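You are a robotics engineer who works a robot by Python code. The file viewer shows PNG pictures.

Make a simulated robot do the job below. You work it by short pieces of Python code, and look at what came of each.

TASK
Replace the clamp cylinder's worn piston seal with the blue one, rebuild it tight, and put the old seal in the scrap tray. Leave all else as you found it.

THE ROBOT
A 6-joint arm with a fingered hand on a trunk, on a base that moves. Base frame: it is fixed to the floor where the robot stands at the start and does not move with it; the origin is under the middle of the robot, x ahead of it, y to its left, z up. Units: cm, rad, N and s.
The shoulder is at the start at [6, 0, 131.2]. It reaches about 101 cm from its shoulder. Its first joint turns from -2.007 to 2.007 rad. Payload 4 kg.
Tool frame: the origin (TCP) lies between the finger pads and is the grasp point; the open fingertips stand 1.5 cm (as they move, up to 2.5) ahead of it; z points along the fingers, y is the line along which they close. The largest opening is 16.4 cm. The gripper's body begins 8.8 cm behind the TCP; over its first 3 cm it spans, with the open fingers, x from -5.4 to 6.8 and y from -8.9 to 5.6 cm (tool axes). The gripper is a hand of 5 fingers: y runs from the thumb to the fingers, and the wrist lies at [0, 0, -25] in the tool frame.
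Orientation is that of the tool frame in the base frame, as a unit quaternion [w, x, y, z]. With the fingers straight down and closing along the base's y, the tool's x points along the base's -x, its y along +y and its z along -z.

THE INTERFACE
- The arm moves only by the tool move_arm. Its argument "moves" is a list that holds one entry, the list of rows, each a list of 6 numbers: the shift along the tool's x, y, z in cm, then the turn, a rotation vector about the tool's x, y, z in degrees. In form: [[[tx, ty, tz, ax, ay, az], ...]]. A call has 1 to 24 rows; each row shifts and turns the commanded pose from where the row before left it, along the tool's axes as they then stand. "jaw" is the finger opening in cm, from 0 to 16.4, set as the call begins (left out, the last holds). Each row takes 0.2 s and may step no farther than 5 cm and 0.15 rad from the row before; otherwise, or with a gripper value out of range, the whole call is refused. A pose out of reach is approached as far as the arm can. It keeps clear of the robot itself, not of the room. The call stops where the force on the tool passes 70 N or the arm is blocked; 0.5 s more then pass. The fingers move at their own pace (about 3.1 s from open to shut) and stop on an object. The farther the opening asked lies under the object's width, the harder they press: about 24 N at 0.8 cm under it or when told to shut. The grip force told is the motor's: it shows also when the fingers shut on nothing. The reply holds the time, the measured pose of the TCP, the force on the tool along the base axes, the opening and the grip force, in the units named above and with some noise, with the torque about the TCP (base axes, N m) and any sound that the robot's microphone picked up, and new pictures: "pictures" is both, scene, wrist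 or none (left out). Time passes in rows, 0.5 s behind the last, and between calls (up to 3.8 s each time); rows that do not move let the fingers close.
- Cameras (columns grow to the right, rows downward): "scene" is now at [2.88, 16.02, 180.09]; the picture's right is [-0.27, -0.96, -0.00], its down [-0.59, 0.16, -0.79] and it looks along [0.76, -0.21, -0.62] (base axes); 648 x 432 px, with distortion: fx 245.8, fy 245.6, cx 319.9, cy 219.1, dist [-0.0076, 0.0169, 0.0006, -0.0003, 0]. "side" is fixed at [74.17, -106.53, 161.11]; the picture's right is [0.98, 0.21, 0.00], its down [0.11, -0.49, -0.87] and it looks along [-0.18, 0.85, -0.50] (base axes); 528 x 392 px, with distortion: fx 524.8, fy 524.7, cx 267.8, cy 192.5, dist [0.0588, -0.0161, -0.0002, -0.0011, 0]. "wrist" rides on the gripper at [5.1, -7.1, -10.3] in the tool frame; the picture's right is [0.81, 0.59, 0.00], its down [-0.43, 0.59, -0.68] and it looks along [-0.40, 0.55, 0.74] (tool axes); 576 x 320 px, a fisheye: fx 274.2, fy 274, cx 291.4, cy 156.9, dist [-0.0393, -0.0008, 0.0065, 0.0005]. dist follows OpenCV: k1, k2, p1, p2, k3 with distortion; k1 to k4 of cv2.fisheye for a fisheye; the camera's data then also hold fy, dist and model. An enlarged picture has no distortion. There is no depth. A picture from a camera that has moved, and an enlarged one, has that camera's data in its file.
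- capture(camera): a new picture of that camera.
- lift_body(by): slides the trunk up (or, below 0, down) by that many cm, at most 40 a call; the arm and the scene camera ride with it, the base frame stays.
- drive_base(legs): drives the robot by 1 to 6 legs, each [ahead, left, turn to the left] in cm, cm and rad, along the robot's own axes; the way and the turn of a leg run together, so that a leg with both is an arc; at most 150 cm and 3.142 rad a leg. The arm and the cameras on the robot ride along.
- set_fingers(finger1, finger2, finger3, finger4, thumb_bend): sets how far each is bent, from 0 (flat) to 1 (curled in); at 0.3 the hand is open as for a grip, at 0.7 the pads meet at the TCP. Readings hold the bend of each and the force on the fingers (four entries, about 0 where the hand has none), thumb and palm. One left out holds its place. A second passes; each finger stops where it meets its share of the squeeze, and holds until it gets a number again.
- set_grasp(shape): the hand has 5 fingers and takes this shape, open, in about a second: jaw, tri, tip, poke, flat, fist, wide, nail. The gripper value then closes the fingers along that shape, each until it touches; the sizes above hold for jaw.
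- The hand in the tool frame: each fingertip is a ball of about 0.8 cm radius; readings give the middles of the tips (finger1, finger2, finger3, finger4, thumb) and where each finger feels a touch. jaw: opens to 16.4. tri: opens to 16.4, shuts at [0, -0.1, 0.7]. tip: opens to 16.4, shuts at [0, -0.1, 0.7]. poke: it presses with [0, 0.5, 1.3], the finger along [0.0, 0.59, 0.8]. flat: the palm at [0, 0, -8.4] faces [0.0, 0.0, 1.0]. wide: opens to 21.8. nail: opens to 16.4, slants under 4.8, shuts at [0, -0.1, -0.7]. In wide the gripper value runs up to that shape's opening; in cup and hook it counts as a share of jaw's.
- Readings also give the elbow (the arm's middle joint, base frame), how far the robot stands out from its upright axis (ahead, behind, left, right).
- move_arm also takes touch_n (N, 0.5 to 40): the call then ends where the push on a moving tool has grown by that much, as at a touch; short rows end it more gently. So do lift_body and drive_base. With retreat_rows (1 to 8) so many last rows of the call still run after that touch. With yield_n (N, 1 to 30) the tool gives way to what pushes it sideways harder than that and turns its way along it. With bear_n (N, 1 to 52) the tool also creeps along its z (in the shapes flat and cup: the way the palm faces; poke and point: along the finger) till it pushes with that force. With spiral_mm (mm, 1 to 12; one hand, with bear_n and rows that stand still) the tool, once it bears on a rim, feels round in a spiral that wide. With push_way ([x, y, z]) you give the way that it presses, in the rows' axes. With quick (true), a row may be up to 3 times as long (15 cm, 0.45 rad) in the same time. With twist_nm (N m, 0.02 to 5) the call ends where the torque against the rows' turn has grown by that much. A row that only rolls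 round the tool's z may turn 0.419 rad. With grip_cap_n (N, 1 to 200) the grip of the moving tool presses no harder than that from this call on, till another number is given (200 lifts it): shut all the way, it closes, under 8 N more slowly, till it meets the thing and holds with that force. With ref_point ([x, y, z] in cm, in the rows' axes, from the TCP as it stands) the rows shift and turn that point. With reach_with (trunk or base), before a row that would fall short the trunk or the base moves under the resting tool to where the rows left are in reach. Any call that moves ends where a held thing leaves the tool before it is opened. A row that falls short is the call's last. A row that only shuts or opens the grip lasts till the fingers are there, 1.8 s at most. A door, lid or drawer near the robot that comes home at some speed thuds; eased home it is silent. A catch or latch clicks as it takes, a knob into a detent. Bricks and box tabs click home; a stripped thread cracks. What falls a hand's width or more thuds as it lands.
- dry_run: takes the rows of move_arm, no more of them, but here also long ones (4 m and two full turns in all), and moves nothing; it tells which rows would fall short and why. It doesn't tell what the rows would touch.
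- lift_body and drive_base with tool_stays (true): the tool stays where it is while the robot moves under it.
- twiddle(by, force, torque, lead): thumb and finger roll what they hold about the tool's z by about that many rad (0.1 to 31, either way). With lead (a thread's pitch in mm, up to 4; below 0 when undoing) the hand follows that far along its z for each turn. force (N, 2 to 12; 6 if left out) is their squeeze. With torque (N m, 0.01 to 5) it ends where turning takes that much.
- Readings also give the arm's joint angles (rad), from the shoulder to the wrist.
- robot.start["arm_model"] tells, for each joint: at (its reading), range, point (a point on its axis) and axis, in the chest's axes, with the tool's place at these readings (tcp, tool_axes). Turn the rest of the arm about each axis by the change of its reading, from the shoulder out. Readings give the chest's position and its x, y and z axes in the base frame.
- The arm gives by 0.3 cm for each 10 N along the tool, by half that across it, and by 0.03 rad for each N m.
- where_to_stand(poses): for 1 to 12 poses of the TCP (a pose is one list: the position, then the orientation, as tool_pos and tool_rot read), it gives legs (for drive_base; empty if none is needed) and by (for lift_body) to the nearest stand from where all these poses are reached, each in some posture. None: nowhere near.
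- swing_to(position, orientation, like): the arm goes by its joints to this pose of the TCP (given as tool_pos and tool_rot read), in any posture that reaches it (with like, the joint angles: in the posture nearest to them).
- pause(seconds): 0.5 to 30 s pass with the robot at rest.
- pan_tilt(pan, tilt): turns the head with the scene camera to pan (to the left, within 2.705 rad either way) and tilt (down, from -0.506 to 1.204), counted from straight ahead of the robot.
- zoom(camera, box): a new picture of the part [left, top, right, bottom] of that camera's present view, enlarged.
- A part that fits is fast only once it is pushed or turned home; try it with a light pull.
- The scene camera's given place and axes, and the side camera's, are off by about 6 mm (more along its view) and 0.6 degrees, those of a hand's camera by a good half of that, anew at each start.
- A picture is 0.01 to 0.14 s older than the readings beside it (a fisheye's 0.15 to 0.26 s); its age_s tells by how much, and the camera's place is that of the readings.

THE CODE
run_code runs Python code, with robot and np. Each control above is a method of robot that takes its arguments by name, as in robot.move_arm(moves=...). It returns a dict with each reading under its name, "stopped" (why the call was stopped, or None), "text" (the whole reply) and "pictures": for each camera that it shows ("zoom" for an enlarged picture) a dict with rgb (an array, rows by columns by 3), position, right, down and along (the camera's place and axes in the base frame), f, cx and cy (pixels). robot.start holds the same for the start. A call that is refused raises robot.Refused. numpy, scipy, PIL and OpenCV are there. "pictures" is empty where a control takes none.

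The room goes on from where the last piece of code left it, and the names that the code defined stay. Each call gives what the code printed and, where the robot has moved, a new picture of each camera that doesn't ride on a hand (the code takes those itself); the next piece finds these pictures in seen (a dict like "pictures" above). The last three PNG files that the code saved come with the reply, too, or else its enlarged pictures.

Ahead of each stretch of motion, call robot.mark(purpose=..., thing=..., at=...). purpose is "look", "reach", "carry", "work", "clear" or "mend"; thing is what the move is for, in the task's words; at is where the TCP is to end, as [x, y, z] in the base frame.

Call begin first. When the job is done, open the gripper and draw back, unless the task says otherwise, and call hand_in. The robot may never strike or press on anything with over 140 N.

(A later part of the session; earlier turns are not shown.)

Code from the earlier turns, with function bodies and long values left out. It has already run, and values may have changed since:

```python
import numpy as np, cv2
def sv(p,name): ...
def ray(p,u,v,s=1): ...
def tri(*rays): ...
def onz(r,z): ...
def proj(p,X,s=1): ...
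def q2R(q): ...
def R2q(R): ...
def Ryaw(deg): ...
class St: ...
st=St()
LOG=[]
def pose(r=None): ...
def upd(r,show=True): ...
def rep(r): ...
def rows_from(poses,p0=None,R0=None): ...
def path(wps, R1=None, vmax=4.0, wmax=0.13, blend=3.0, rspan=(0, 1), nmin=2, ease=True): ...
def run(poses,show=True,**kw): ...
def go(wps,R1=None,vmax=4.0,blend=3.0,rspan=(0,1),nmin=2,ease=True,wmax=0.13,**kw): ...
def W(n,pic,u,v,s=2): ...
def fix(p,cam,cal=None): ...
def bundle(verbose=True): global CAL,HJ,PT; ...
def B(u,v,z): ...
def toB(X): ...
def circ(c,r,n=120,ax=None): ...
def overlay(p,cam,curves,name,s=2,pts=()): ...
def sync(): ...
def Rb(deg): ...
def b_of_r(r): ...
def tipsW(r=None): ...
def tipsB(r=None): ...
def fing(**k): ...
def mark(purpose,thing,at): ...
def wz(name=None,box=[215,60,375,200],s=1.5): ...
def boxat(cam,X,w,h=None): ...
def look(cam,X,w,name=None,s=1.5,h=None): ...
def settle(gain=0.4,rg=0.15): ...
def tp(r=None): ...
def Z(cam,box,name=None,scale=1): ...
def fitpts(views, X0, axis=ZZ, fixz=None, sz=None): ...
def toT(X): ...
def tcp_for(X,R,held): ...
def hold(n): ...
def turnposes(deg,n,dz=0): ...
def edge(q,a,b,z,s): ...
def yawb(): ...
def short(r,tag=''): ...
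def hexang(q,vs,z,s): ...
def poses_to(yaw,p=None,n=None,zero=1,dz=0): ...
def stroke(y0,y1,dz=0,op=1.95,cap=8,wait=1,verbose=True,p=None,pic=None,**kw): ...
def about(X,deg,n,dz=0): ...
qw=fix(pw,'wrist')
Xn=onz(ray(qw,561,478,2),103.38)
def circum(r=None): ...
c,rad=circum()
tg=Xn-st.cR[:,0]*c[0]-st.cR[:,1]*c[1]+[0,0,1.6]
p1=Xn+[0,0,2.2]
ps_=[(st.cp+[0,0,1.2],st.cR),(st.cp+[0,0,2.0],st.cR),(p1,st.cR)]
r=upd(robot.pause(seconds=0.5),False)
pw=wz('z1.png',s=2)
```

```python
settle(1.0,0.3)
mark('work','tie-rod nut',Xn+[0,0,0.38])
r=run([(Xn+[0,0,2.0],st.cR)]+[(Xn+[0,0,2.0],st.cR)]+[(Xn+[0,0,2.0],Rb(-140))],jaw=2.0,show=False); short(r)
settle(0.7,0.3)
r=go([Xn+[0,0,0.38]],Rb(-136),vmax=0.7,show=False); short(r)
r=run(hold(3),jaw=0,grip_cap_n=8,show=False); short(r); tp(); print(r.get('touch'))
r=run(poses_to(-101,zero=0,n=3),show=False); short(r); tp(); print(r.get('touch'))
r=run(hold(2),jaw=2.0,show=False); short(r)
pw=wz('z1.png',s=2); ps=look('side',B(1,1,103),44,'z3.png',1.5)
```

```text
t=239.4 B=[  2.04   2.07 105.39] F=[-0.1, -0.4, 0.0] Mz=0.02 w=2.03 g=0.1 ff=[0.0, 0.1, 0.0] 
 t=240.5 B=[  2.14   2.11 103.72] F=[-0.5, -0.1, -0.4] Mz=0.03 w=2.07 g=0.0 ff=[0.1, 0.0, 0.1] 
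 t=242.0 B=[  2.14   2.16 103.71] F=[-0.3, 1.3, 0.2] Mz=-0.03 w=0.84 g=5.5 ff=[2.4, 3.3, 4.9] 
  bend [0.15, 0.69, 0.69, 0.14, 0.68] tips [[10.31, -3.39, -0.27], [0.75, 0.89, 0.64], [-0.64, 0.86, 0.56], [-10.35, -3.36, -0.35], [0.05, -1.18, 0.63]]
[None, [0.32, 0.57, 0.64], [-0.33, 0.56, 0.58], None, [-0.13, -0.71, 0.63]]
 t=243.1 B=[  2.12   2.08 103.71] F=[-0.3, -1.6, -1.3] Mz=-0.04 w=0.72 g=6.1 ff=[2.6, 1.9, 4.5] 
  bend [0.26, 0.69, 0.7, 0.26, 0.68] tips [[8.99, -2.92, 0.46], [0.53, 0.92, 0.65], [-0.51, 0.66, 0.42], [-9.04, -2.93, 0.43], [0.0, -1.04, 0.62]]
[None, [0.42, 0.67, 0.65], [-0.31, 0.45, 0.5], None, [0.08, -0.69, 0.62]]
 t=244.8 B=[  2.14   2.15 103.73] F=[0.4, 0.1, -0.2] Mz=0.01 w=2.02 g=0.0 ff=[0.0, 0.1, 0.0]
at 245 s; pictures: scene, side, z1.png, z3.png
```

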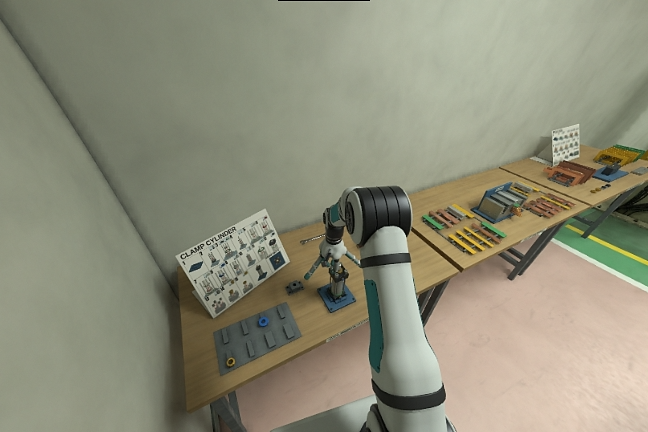

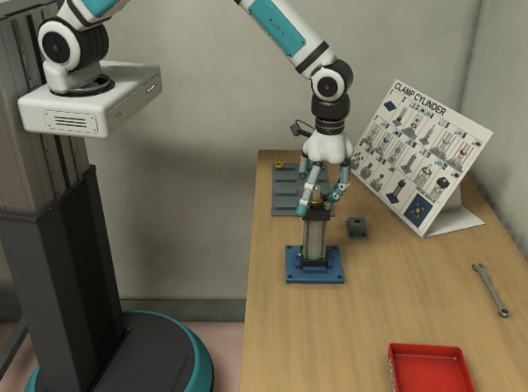

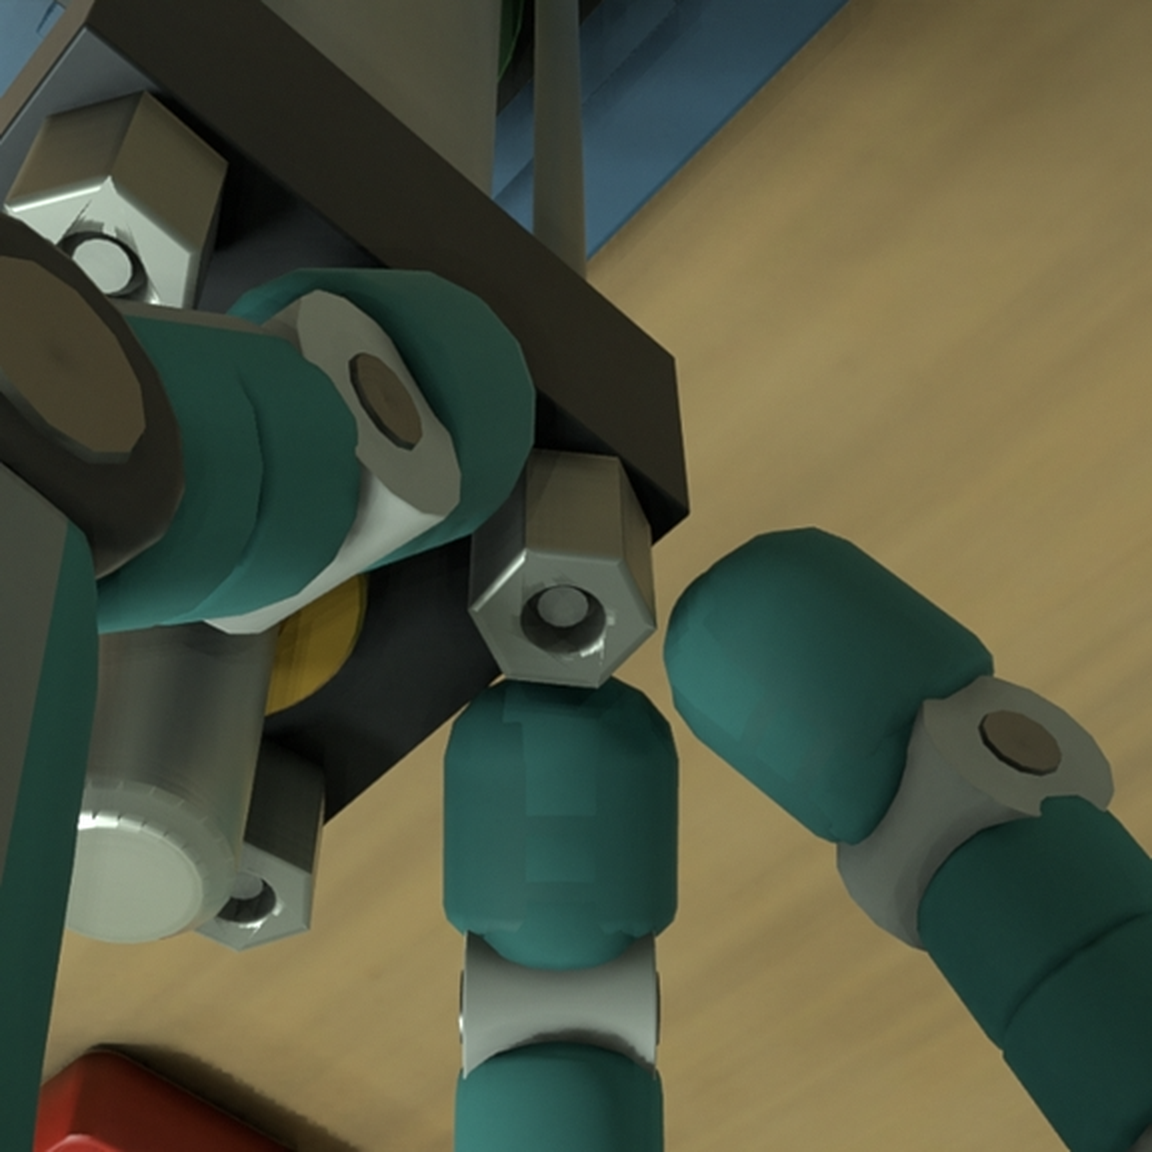

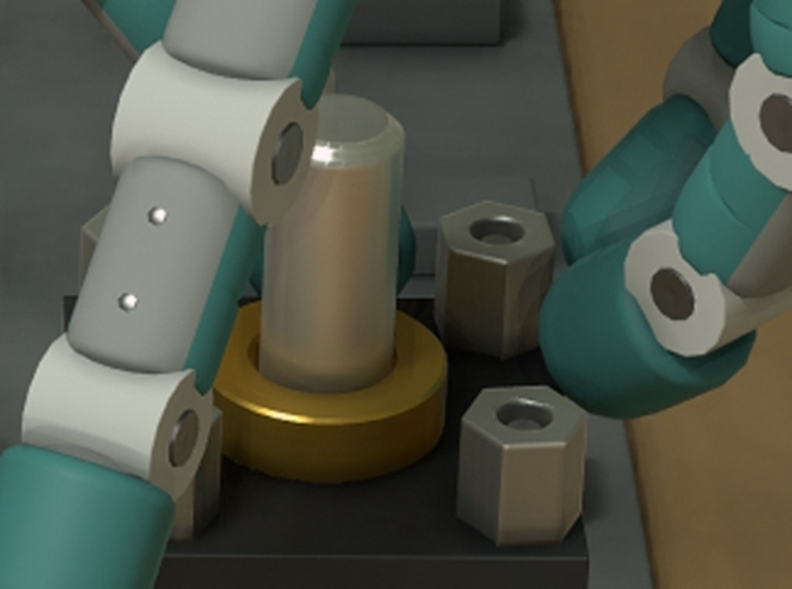

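```python
qw=fix(pw,'wrist'); print(hexang(qw,[(526,551),(620,557),(656,626),(598,687),(503,680),(471,609)],103.38,2), edge(qw,(95,28),(689,515),101.97,2))
a=Z('wrist',[268,118,318,168],'z1.png',2)
b=look('side',B(2.1,0,103),30,'z2.png',2,h=30)
```

```text
(np.float64(-23.9), array([0.72, 0.73, 0.77, 0.78, 0.76])) (np.float64(59.46336459295174), np.float64(5.9373246148746865))
at 245 s; pictures: z1.png, z2.png
```

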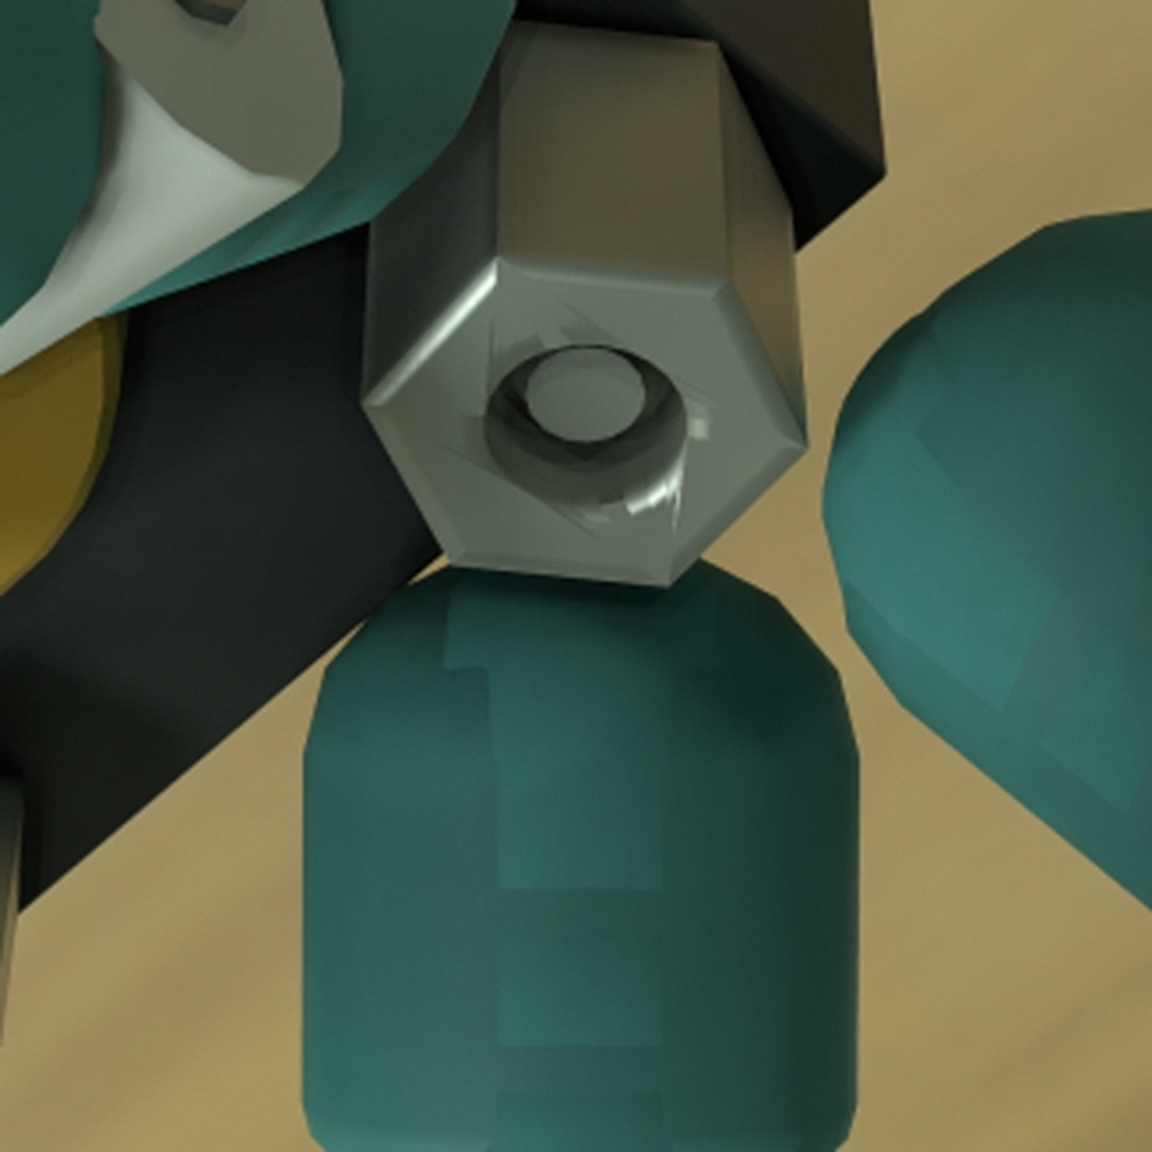

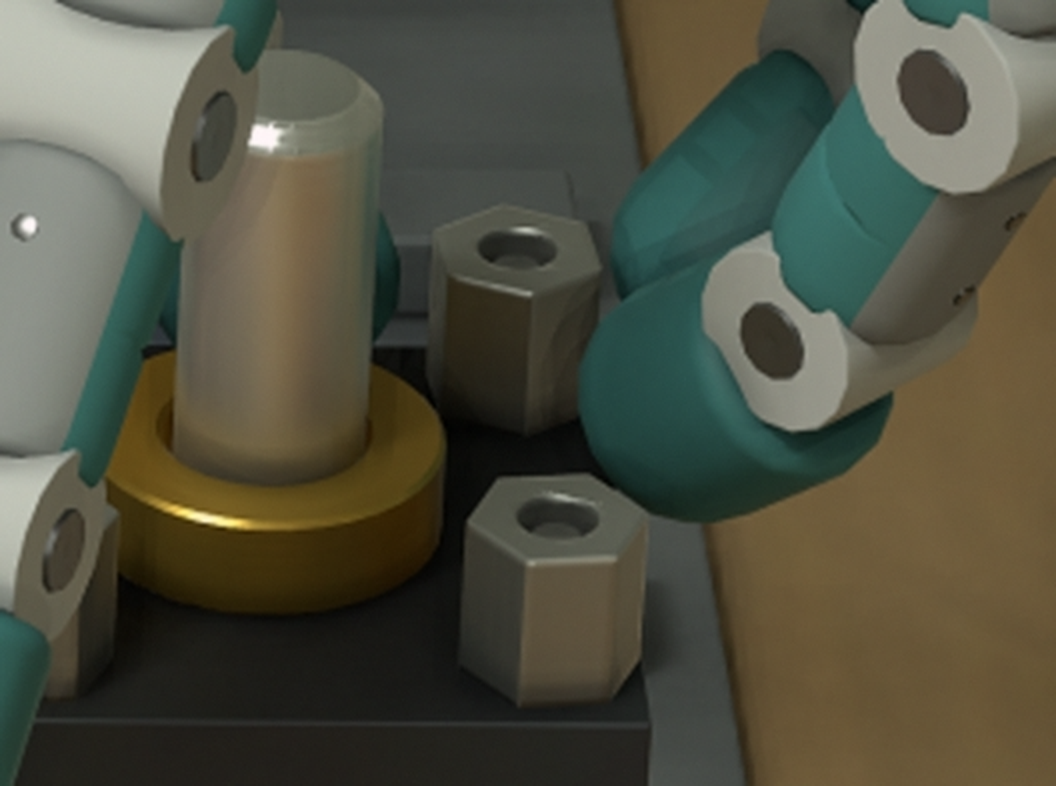

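```python
Xn=onz(ray(qw,563,619,2),103.38); print(toB(Xn))
def tdir(R,deg): return R[:,0]*np.cos(np.radians(deg))+R[:,1]*np.sin(np.radians(deg))
def info(r):
    short(r); f=np.array(r['fingertips']); print('     f1',f[0],'f2',f[1],'f3',f[2],'th',f[4],'ff',r['finger forces'],'bend',r['bend'],'nut',toT(Xn).round(2))
mark('reach','tie-rod nut',Xn+[0,0,0.36])
r=upd(robot.set_fingers(finger1=0.6,finger2=0.64,finger3=0.0,thumb_bend=0.64),False)
settle(0.7,0.3)
Rg=Rb(-162); tg=Xn-0.25*tdir(Rg,-18)+[0,0,0.36]
r=run(hold(3)+poses_to(-162,zero=0)+[(tg,Rg)],grip_cap_n=200,show=False); info(r)
mark('work','tie-rod nut',tg)
r=upd(robot.set_fingers(finger1=0.655,finger2=0.69,thumb_bend=0.69),False); info(r)
r=upd(robot.set_fingers(finger2=0.73,thumb_bend=0.72),False); info(r)
pw=wz('z1.png',s=1.5)
```

```text
[  2.111   2.323 103.38 ]
 t=248.0 B=[  1.91   2.06 103.8 ] F=[0.5, -0.2, 0.9] Mz=-0.03 w=2.17 g=0.1 ff=[0.0, 0.0, 0.0] 
     f1 [ 3.47 -1.18  1.19] f2 [1.31 1.6  0.75] f3 [-6.5   8.99 -0.58] th [-0.03 -1.97  0.76] ff [0.1, 0.0, 0.0, 0.0, 0.0, 0.0] bend [0.54, 0.64, 0.12, 0.0, 0.64] nut [ 0.27 -0.19  0.42]
 t=249.3 B=[  2.02   2.14 103.75] F=[-1.9, -1.1, 11.5] Mz=0.03 w=0.29 g=1.9 ff=[2.3, 0.0, 0.6] 
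     f1 [ 1.72 -0.5   0.73] f2 [0.6  0.78 0.57] f3 [-6.93  9.57 -1.14] th [ 0.01 -1.15  0.54] ff [0.1, 2.3, 0.0, 0.1, 0.6, 0.1] bend [0.65, 0.69, 0.0, 0.0, 0.67] nut [ 0.14 -0.14  0.37]
 t=250.7 B=[  1.98   2.13 103.76] F=[0.6, 0.5, -0.3] Mz=0.0 w=0.25 g=8.4 ff=[9.0, 0.0, 8.5] 
     f1 [ 1.72 -0.5   0.73] f2 [0.48 0.84 0.65] f3 [-6.93  9.57 -1.14] th [-0.02 -0.74  0.31] ff [0.0, 9.0, 0.0, 0.0, 8.5, 0.1] bend [0.65, 0.69, 0.0, 0.0, 0.67] nut [ 0.19 -0.14  0.38]
at 251 s; pictures: scene, side, z1.png
```

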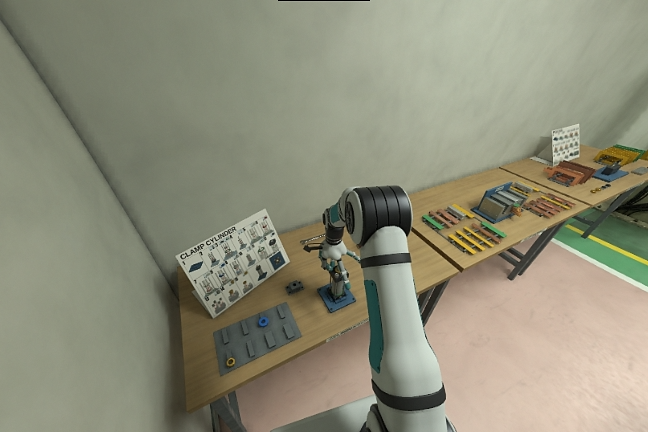

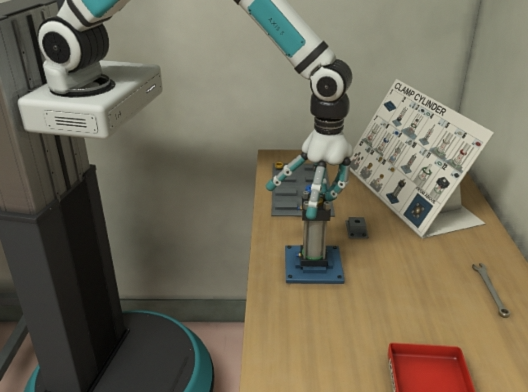

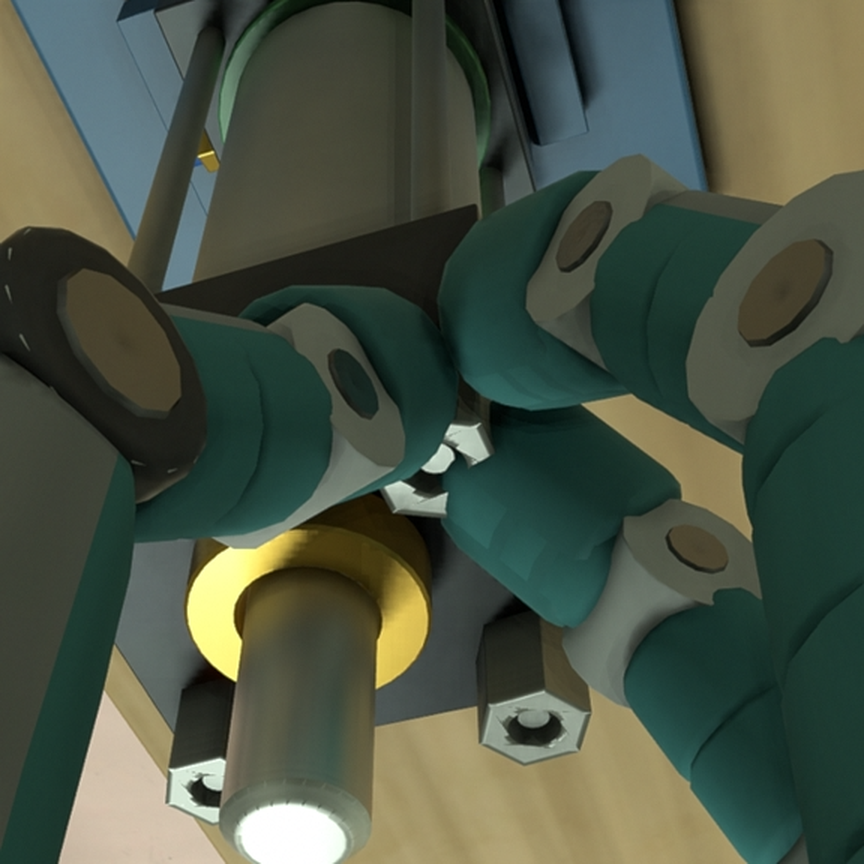

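```python
import inspect
print(Xn, toB(Xn) if len(Xn)==3 else None)
```

```text
[ 64.825  -7.186 103.38 ] [  2.111   2.323 103.38 ]
at 251 s; pictures: none, as the robot has not moved
```

```python
a=look('side',B(0,0,100),26,'a.png',1.5)
b=look('scene',B(0,0,100),26,'b.png',1.5)
c=wz('c.png')
print(st.r['text'])
```

```text
time_s: 250.7
tool_pos: [64.73, -7.4, 103.76]
tool_rot: [0.002, 0.967, 0.256, 0.001]
force: [0.6, 0.5, -0.3]
mean force: [0.22, 0.81, 0.77]
moment: [-0.05, -0.09, 0.0]
grip_width: 0.25
grasp_force: 8.4
shape: fingers
bend: [0.65, 0.69, 0.0, 0.0, 0.67]
finger forces: [0.0, 9.0, 0.0, 0.0, 8.5, 0.1]
fingertips: [[1.72, -0.5, 0.73], [0.48, 0.84, 0.65], [-6.93, 9.57, -1.14], [-11.32, -3.67, -1.07], [-0.02, -0.74, 0.31]]
touch: [-, [0.65, 0.54, 1.13], -, -, [0.08, -0.69, 0.36]]
joint angles: [0.126, 0.757, 0.0, 1.581, -0.002, 0.798, 0.929]
elbow: [32.9, -3.4, 154.12]
trunk travel left (down, up): [-84.0, 15.0]
robot x, y, heading: [0.07, 0.11, 0.001]
stands out: [70.3, 30.8, 30.8, 30.8]
chest position: [0.22, 0.11, 131.06]
chest axes: [[1.0, -0.0001, -0.0022], [0.0001, 1.0, -0.0006], [0.0022, 0.0006, 1.0]]
head pan, tilt: [-0.271, 0.661]
at 251 s; pictures: a.png, b.png, c.png
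```

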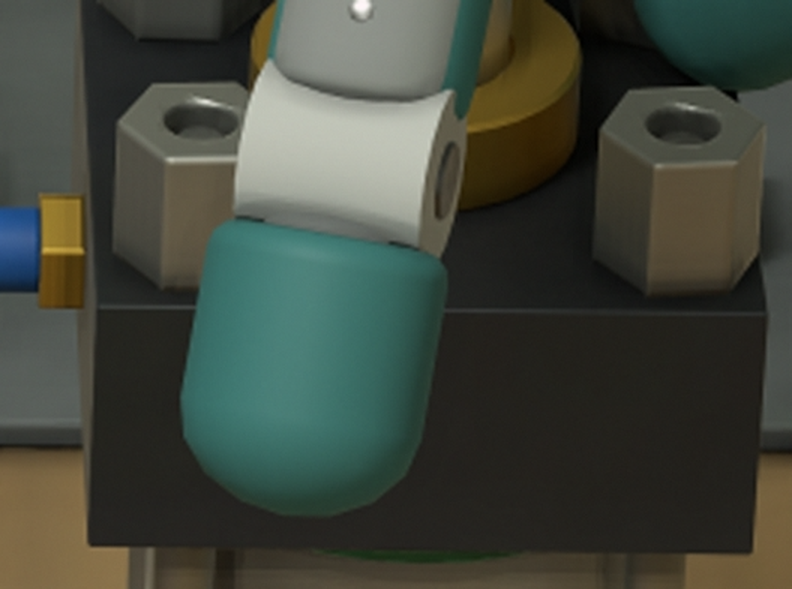

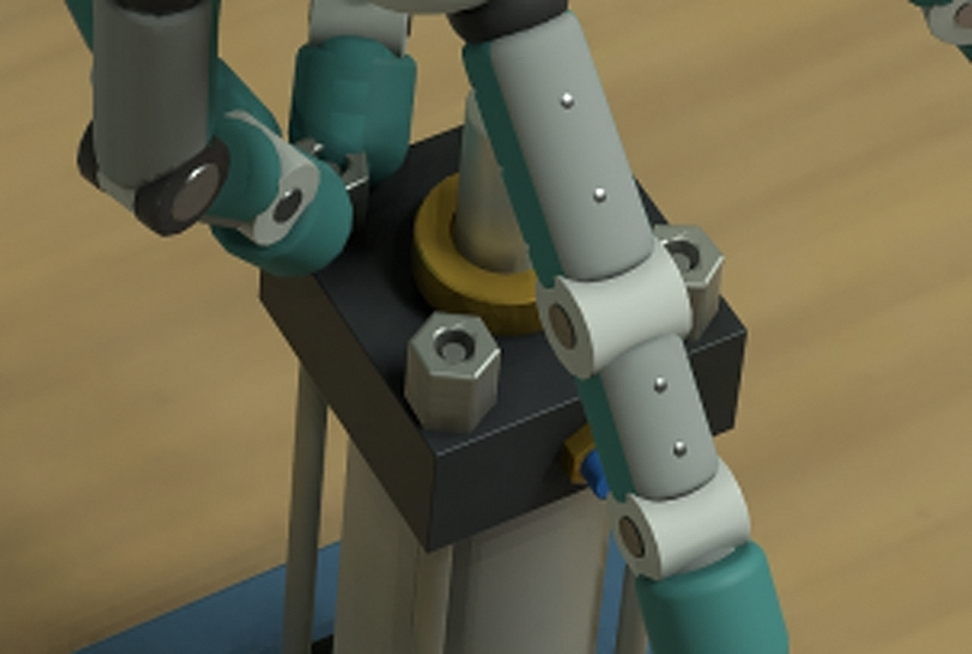

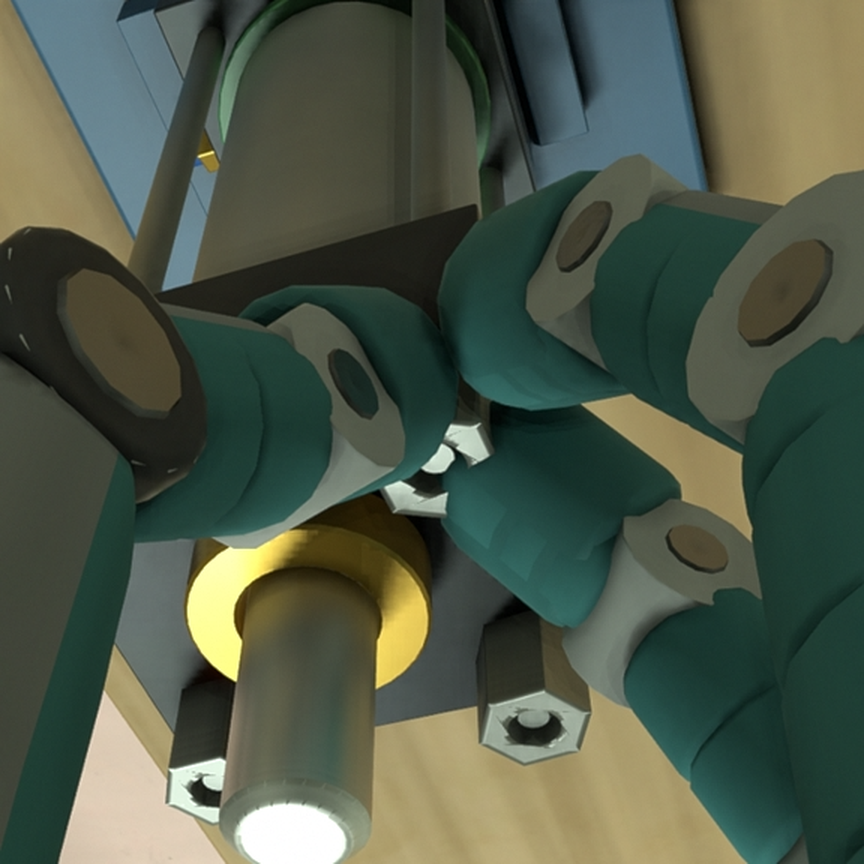

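```python
from PIL import Image
for cam in ['scene','side']:
    p=robot.capture(camera=cam)['pictures'][cam]
    Image.fromarray(p['rgb']).resize((p['rgb'].shape[1]*2,p['rgb'].shape[0]*2),Image.BICUBIC).save(cam+'.png')
```

```text
at 251 s; pictures: scene.png, side.png
```

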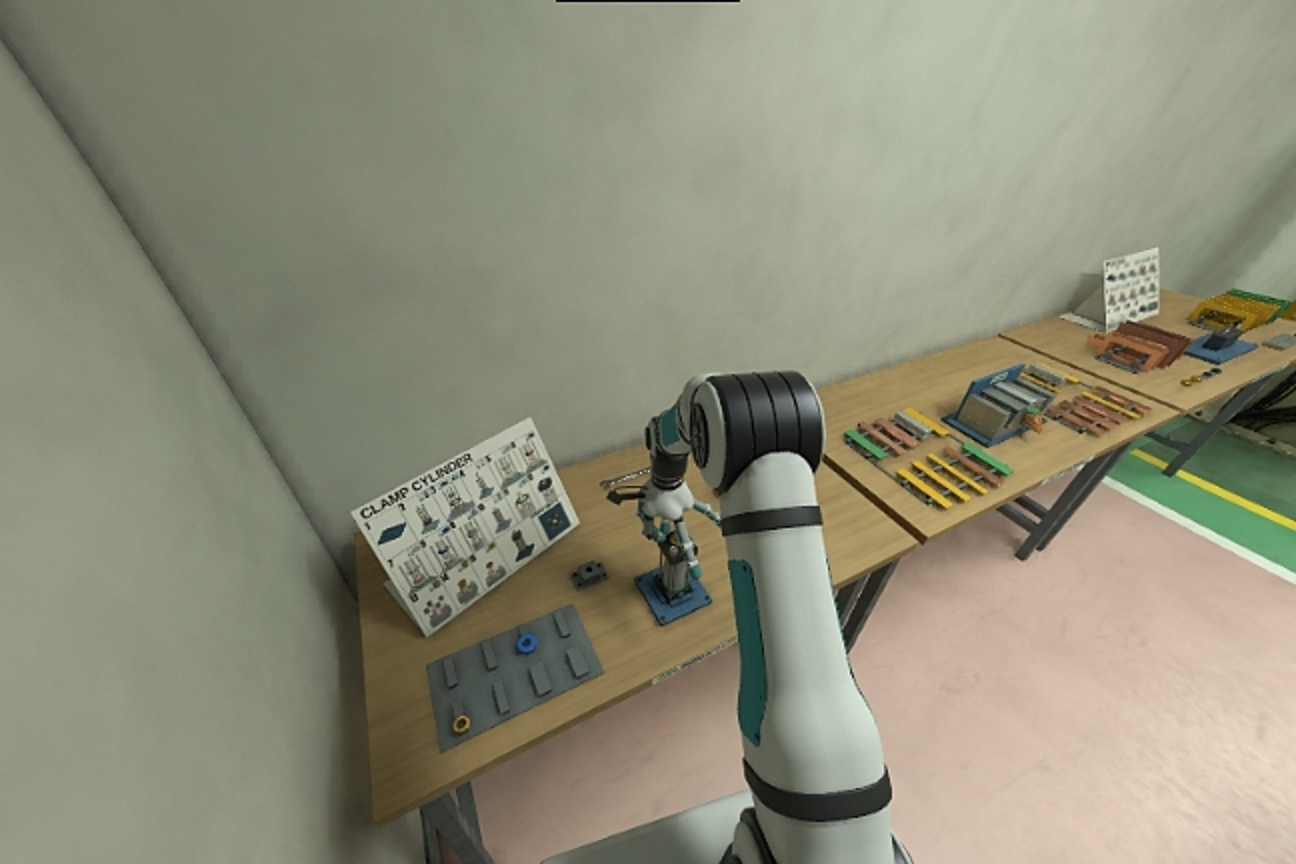

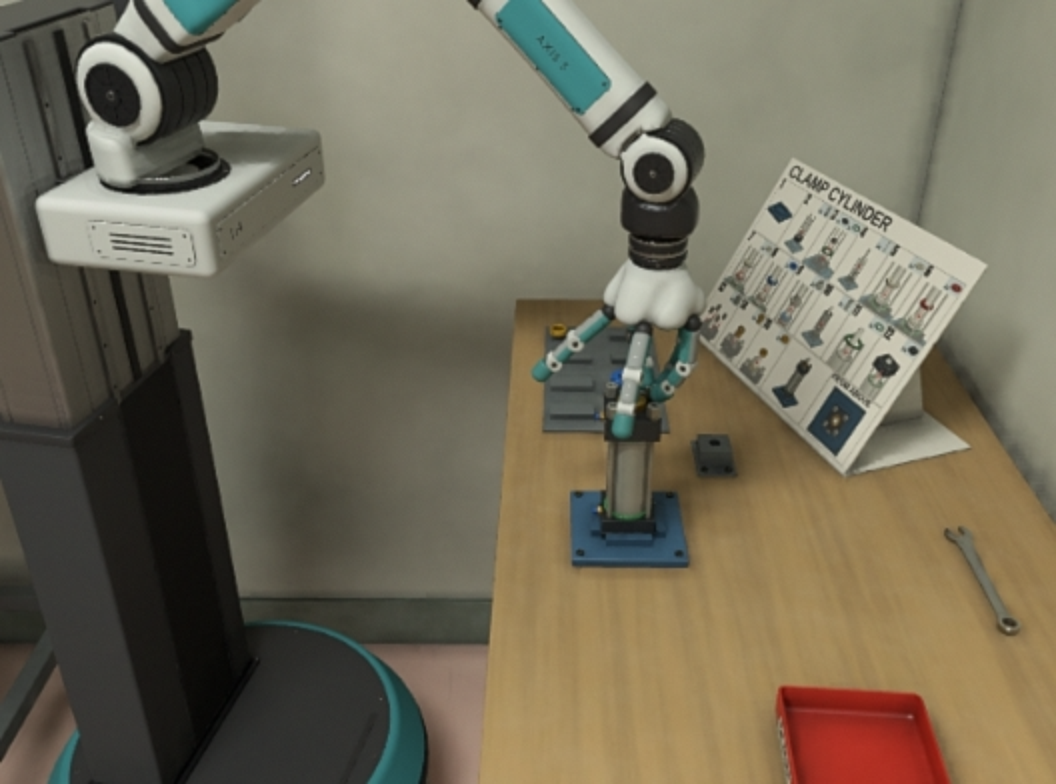

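```python
mark('work','nut of the clamp cylinder',st.cp)
for i in range(3):
    r=run(about(Xn,12,2)+[],show=False)
    print(yawb(),r['moment']); info(r)
    if np.hypot(*r['force'][:2])>2.5: break
c=wz('c.png')
```

```text
-149.99999999999997 [-0.04, -0.04, -0.01]
 t=251.6 B=[  2.02   2.17 103.78] F=[-0.2, 1.3, 0.0] Mz=-0.01 w=0.25 g=7.4 ff=[6.7, 0.0, 8.2] 
     f1 [ 1.72 -0.5   0.73] f2 [0.29 0.95 0.63] f3 [-6.93  9.57 -1.14] th [ 0.06 -0.72  0.26] ff [0.0, 6.7, 0.0, 0.0, 8.2, 0.0] bend [0.65, 0.69, 0.0, 0.0, 0.67] nut [ 0.16 -0.08  0.4 ]
-138.0 [0.25, -0.21, -0.01]
 t=252.5 B=[  2.17   2.09 103.67] F=[-3.8, 5.0, 12.2] Mz=-0.01 w=0.25 g=7.8 ff=[7.3, 0.0, 8.1] 
     f1 [ 1.72 -0.5   0.73] f2 [0.23 1.1  0.57] f3 [-6.93  9.57 -1.14] th [ 0.06 -0.72  0.26] ff [0.0, 7.3, 0.0, 0.1, 8.1, 0.0] bend [0.65, 0.7, 0.0, 0.0, 0.67] nut [ 0.11 -0.21  0.29]
at 252 s; pictures: scene, side, c.png
```

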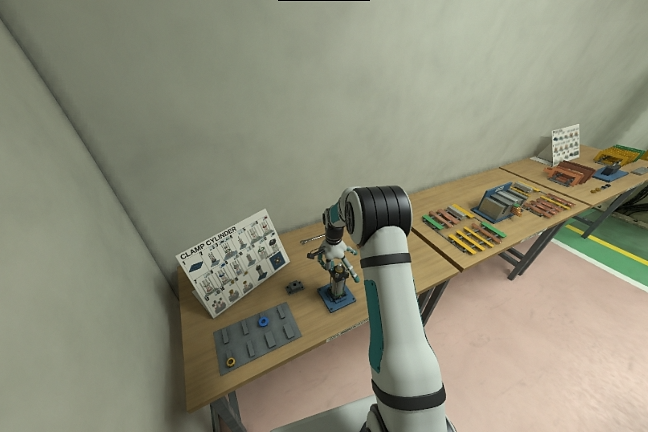

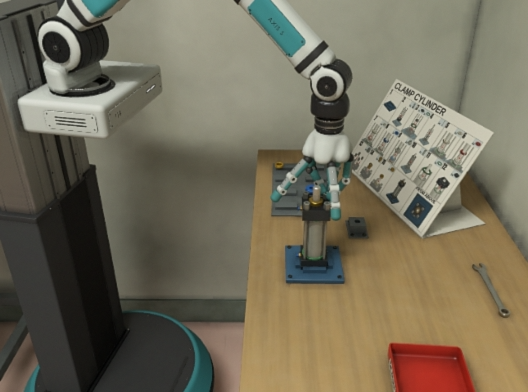

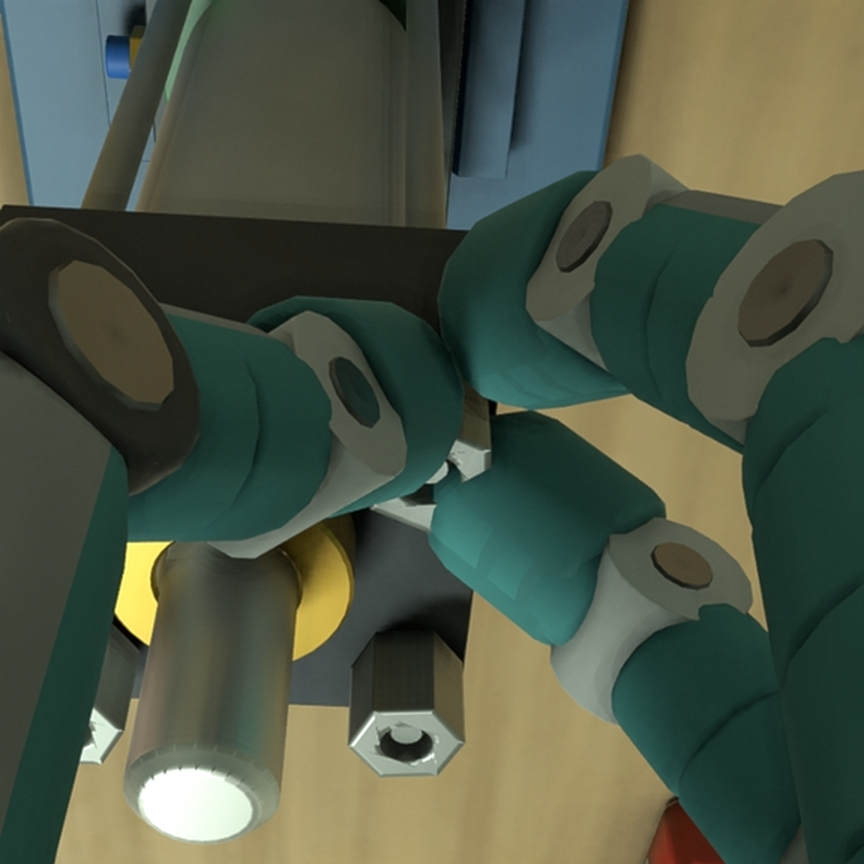

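```python
for i,r in enumerate(LOG):
    if r.get('time_s',0)>75:
        try:
            p,R=pose(r)
            x=R[:,1]; psi=np.degrees(np.arctan2(x[1],x[0]))-90-11.4
            f=np.array(r['fingertips'])
            print(i,r['time_s'],toB(p).round(2),round((psi+290)%360-290),'F',r['force'],'Mz',r['moment'][2],r['shape'],'w',r['grip_width'],'ff',r['finger forces'][:5],'f2',f[1],'f3',f[2],'th',f[4],(r['stopped'] or '')[:40])
        except Exception as e: print(i,e)
```

```text
] f2 [0.33 0.7  0.55] f3 [-0.95  1.11  0.76] th [ 0.04 -0.98  0.57] 
81 193.1 [  2.34   2.32 105.78] 27 F [-0.1, 0.1, 0.5] Mz 0.01 tip w 2.11 ff [0.0, 0.0, 0.0, 0.0, 0.0] f2 [1.11 1.51 0.76] f3 [-1.05  1.48  0.63] th [ 0.03 -1.84  0.61] 
82 193.6 [  2.33   2.33 105.78] 27 F [-0.6, -0.8, 0.4] Mz 0.01 tip w 2.11 ff [0.1, 0.1, 0.0, 0.1, 0.0] f2 [1.11 1.51 0.76] f3 [-1.05  1.48  0.63] th [ 0.03 -1.84  0.61] 
83 194.5 [  2.33   2.33 105.76] 27 F [0.4, 0.8, 0.0] Mz 0.0 nail w 15.69 ff [0.0, 0.0, 0.1, 0.1, 0.1] f2 [5.11 7.17 0.82] f3 [-5.21  7.09  0.81] th [ 0.   -8.93  0.8 ] 
84 199.5 [  2.32   2.26 105.66] 27 F [-0.4, -0.1, -0.1] Mz -0.02 nail w 2.2 ff [0.0, 0.0, 0.0, 0.0, 0.0] f2 [ 1.09  1.5  -0.74] f3 [-1.09  1.54 -0.68] th [ 0.01 -1.91 -0.8 ] 
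85 200.4 [  2.32   2.26 105.66] 27 F [0.0, 0.9, -0.1] Mz 0.02 tip w 15.39 ff [0.0, 0.0, 0.0, 0.0, 0.0] f2 [4.96 7.04 0.85] f3 [-5.06  7.07  0.8 ] th [-0.04 -8.64  0.71] 
86 203.1 [  2.26   2.3  108.52] -134 F [-0.2, 0.0, 0.1] Mz 0.01 tip w 3.23 ff [0.0, 0.1, 0.0, 0.1, 0.0] f2 [1.21 1.53 0.55] f3 [-1.35  1.75  0.76] th [-0.04 -2.73  0.76] 
87 204.5 [  2.45   2.23 105.54] -134 F [-1.2, 0.7, 0.5] Mz -0.03 tip w 2.04 ff [0.1, 0.0, 0.1, 0.0, 0.0] f2 [1.09 1.47 0.67] f3 [-1.11  1.46  0.76] th [-0.02 -1.89  0.69] 
88 205.1 [  2.46   2.23 105.55] -134 F [-0.4, -0.7, -0.4] Mz -0.02 tip w 2.05 ff [0.1, 0.1, 0.1, 0.1, 0.1] f2 [1.09 1.47 0.67] f3 [-1.11  1.46  0.76] th [-0.02 -1.89  0.69] 
89 206.2 [  2.     2.18 103.7 ] -137 F [-0.4, 0.1, 0.7] Mz -0.01 tip w 2.05 ff [0.0, 0.0, 0.0, 0.0, 0.0] f2 [1.09 1.47 0.67] f3 [-1.11  1.46  0.76] th [-0.02 -1.89  0.69] 
90 207.9 [  2.03   2.35 103.86] -137 F [-1.5, 1.0, 1.5] Mz -0.02 tip w 0.0 ff [0.0, 11.2, 10.6, 0.0, 13.6] f2 [0.83 0.38 0.87] f3 [-0.91  0.59  0.86] th [ 0.   -0.57  0.59] 
91 208.6 [  1.93   2.46 103.98] -122 F [-3.0, 3.4, 8.5] Mz 0.05 tip w 0.0 ff [0.0, 0.1, 1.4, 0.1, 0.1] f2 [ 0.52 -0.76  0.19] f3 [-0.62 -0.45  0.26] th [-0.06  0.91 -0.31] 
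92 211.4 [  1.91   2.58 104.17] -122 F [-2.0, 2.8, 5.7] Mz 0.01 tip w 2.05 ff [0.0, 2.0, 10.1, 0.0, 0.0] f2 [1.14 1.58 0.74] f3 [-0.93  1.63  0.65] th [-0.05 -1.82  0.7 ] 
93 215.3 [  0.15   3.18 106.36] -122 F [0.4, 0.1, -0.7] Mz 0.04 tip w 1.96 ff [0.0, 0.0, 0.2, 0.0, 0.0] f2 [1.02 1.44 0.68] f3 [-1.03  1.56  0.68] th [-0.05 -1.82  0.7 ] 
94 217.2 [  2.51   1.78 105.67] -137 F [0.2, 0.4, 0.6] Mz 0.03 tip w 2.96 ff [0.0, 0.1, 0.0, 0.1, 0.0] f2 [1.38 1.79 0.75] f3 [-1.3   1.89  0.75] th [-0.03 -2.35  0.72] 
95 217.7 [  2.51   1.77 105.66] -137 F [0.1, -0.2, -0.4] Mz 0.02 tip w 2.96 ff [0.0, 0.1, 0.1, 0.1, 0.0] f2 [1.38 1.79 0.75] f3 [-1.3   1.89  0.75] th [-0.03 -2.35  0.72] 
96 219.3 [  2.61   1.71 103.73] -138 F [0.0, 1.3, 3.9] Mz -0.02 tip w 2.91 ff [0.0, 0.0, 4.9, 0.0, 0.0] f2 [1.38 1.79 0.75] f3 [-1.25  1.59  0.48] th [-0.03 -2.35  0.72] 
97 220.8 [  2.78   1.8  104.  ] -138 F [2.8, 0.5, 2.1] Mz 0.0 tip w 0.77 ff [0.0, 3.7, 2.3, 0.1, 2.7] f2 [0.53 0.39 0.82] f3 [-0.29  0.38  0.86] th [ 0.02 -1.62  0.65] 
98 222.5 [  2.63   2.02 103.57] -124 F [-0.7, 1.9, -0.2] Mz 0.01 tip w 0.0 ff [0.0, 0.0, 0.1, 0.0, 0.0] f2 [0.44 0.18 0.93] f3 [-0.45  0.38  1.07] th [ 0.03 -1.1   0.67] stopped in row 2: the held thing left th
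99 224.3 [  2.65   1.99 103.61] -124 F [-0.4, 0.5, 1.6] Mz 0.01 tip w 2.8 ff [0.0, 0.0, 0.0, 0.1, 0.0] f2 [1.38 1.72 0.65] f3 [-1.32  1.94  0.74] th [-0.02 -2.19  0.58] 
100 226.3 [  2.19   1.97 105.53] -144 F [0.2, 1.0, 0.7] Mz 0.01 tip w 2.77 ff [0.1, 0.0, 0.1, 0.0, 0.0] f2 [1.38 1.72 0.65] f3 [-1.35  1.83  0.69] th [-0.02 -2.19  0.58] 
101 226.8 [  2.19   1.98 105.52] -144 F [0.8, 0.0, 0.7] Mz -0.02 tip w 2.77 ff [0.1, 0.0, 0.0, 0.0, 0.0] f2 [1.38 1.72 0.65] f3 [-1.35  1.83  0.69] th [-0.02 -2.19  0.58] 
102 228.1 [  2.19   1.98 105.52] -144 F [0.6, 0.4, -0.7] Mz -0.02 fingers w 10.3 ff [0.0, 0.0, 0.1, 0.0, 0.0] f2 [0.68 0.9  0.64] f3 [-0.73  0.79  0.74] th [ 0.07 -0.4   0.51] 
103 228.6 [  2.19   1.98 105.52] -144 F [0.6, -0.1, 0.0] Mz 0.0 fingers w 10.26 ff [0.0, 0.0, 0.0, 0.0, 0.0] f2 [0.61 0.77 0.53] f3 [-0.67  0.69  0.67] th [ 0.02 -0.52  0.5 ] 
104 229.5 [  2.19   1.98 105.52] -144 F [-0.4, 0.4, -0.4] Mz 0.03 fingers w 10.25 ff [0.0, 0.0, 0.0, 0.0, 0.1] f2 [0.6  0.61 0.57] f3 [-0.67  0.42  0.61] th [ 0.   -0.57  0.62] 
105 230.3 [  1.91   2.33 104.92] -144 F [-0.1, 0.6, 0.5] Mz 0.03 fingers w 10.24 ff [0.0, 0.1, 0.0, 0.0, 0.0] f2 [0.6  0.61 0.57] f3 [-0.67  0.42  0.61] th [ 0.   -0.57  0.62] 
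106 231.4 [  2.02   2.2  104.9 ] -144 F [-0.1, -1.1, 13.9] Mz -0.01 fingers w 10.23 ff [0.0, 10.8, 0.0, 0.0, 0.0] f2 [0.67 0.46 0.56] f3 [-0.61  0.45  0.48] th [-0.08 -0.7   0.58] 
107 232.4 [  2.12   2.24 104.71] -144 F [-0.2, -2.0, 37.9] Mz 0.02 fingers w 10.24 ff [0.0, 20.5, 20.0, 0.0, 17.3] f2 [0.66 0.39 0.44] f3 [-0.64  0.27  0.34] th [ 0.01 -0.62  0.51] 
108 233.2 [  2.08   2.27 104.8 ] -132 F [-0.8, 0.8, 41.3] Mz -0.08 fingers w 10.24 ff [0.0, 19.9, 20.5, 0.1, 28.2] f2 [0.54 0.54 0.31] f3 [-0.85  0.27  0.29] th [-0.01 -0.59  0.46] 
109 234.0 [  2.08   2.19 104.69] -118 F [-1.4, 2.1, 40.2] Mz -0.08 fingers w 10.24 ff [0.1, 0.1, 20.0, 0.0, 28.2] f2 [0.54 0.54 0.31] f3 [-0.85  0.27  0.29] th [-0.01 -0.59  0.46] 
110 234.9 [  2.07   2.19 104.65] -105 F [-1.2, 2.3, 40.2] Mz -0.09 fingers w 10.25 ff [0.0, 18.8, 18.8, 0.0, 26.8] f2 [0.43 0.48 0.27] f3 [-0.84  0.18  0.25] th [-0.01 -0.59  0.46] 
111 235.7 [  2.05   2.47 104.62] -92 F [-0.5, 4.1, 42.9] Mz -0.05 fingers w 10.25 ff [0.1, 22.6, 17.8, 0.0, 26.8] f2 [0.41 0.44 0.18] f3 [-0.77  0.14  0.18] th [-0.02 -0.57  0.31] 
112 237.0 [  1.77   2.03 104.9 ] -92 F [-0.5, -0.4, 0.7] Mz 0.02 fingers w 10.24 ff [0.1, 0.0, 0.1, 0.0, 0.0] f2 [0.58 0.51 0.37] f3 [-0.85  0.28  0.37] th [ 0.05 -0.71  0.51] stopped in row 3: the held thing left th
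113 238.0 [  1.8    2.05 104.87] -146 F [-0.6, 0.0, 0.3] Mz 0.0 fingers w 10.24 ff [0.0, 0.0, 0.1, 0.0, 0.1] f2 [0.58 0.51 0.37] f3 [-0.75  0.48  0.34] th [ 0.05 -0.71  0.51] 
114 238.5 [  1.79   2.06 104.86] -146 F [1.3, 0.1, 0.4] Mz 0.04 fingers w 10.24 ff [0.0, 0.0, 0.2, 0.1, 0.1] f2 [0.58 0.51 0.37] f3 [-0.75  0.48  0.34] th [ 0.05 -0.71  0.51] 
115 239.4 [  2.04   2.07 105.39] -140 F [-0.1, -0.4, 0.0] Mz 0.02 tip w 2.03 ff [0.0, 0.0, 0.1, 0.1, 0.0] f2 [0.97 1.52 0.59] f3 [-1.09  1.39  0.61] th [-0.02 -1.84  0.63] 
116 240.5 [  2.14   2.11 103.72] -136 F [-0.5, -0.1, -0.4] Mz 0.03 tip w 2.07 ff [0.1, 0.1, 0.0, 0.0, 0.1] f2 [0.97 1.52 0.59] f3 [-1.09  1.39  0.61] th [-0.02 -1.84  0.63] 
117 242.0 [  2.14   2.16 103.71] -136 F [-0.3, 1.3, 0.2] Mz -0.03 tip w 0.84 ff [0.0, 2.4, 3.3, 0.0, 4.9] f2 [0.75 0.89 0.64] f3 [-0.64  0.86  0.56] th [ 0.05 -1.18  0.63] 
118 243.1 [  2.12   2.08 103.71] -101 F [-0.3, -1.6, -1.3] Mz -0.04 tip w 0.72 ff [0.0, 2.6, 1.9, 0.0, 4.5] f2 [0.53 0.92 0.65] f3 [-0.51  0.66  0.42] th [ 0.   -1.04  0.62] 
119 244.8 [  2.14   2.15 103.73] -101 F [0.4, 0.1, -0.2] Mz 0.01 tip w 2.02 ff [0.0, 0.0, 0.1, 0.0, 0.0] f2 [0.98 1.5  0.58] f3 [-1.02  1.52  0.56] th [ 0.04 -1.87  0.66] 
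120 246.1 [  2.14   2.15 103.73] -101 F [0.4, 0.1, -0.8] Mz 0.0 fingers w 7.96 ff [0.0, 0.0, 0.1, 0.0, 0.1] f2 [1.31 1.6  0.75] f3 [-2.02  2.77  1.1 ] th [-0.03 -1.97  0.76] 
121 248.0 [  1.91   2.06 103.8 ] -162 F [0.5, -0.2, 0.9] Mz -0.03 fingers w 2.17 ff [0.1, 0.0, 0.0, 0.0, 0.0] f2 [1.31 1.6  0.75] f3 [-6.5   8.99 -0.58] th [-0.03 -1.97  0.76] 
122 249.3 [  2.02   2.14 103.75] -162 F [-1.9, -1.1, 11.5] Mz 0.03 fingers w 0.29 ff [0.1, 2.3, 0.0, 0.1, 0.6] f2 [0.6  0.78 0.57] f3 [-6.93  9.57 -1.14] th [ 0.01 -1.15  0.54] 
123 250.7 [  1.98   2.13 103.76] -162 F [0.6, 0.5, -0.3] Mz 0.0 fingers w 0.25 ff [0.0, 9.0, 0.0, 0.0, 8.5] f2 [0.48 0.84 0.65] f3 [-6.93  9.57 -1.14] th [-0.02 -0.74  0.31] 
124 251.6 [  2.02   2.17 103.78] -150 F [-0.2, 1.3, 0.0] Mz -0.01 fingers w 0.25 ff [0.0, 6.7, 0.0, 0.0, 8.2] f2 [0.29 0.95 0.63] f3 [-6.93  9.57 -1.14] th [ 0.06 -0.72  0.26] 
125 252.5 [  2.17   2.09 103.67] -138 F [-3.8, 5.0, 12.2] Mz -0.01 fingers w 0.25 ff [0.0, 7.3, 0.0, 0.1, 8.1] f2 [0.23 1.1  0.57] f3 [-6.93  9.57 -1.14] th [ 0.06 -0.72  0.26]
at 252 s; pictures: none, as the robot has not moved
```

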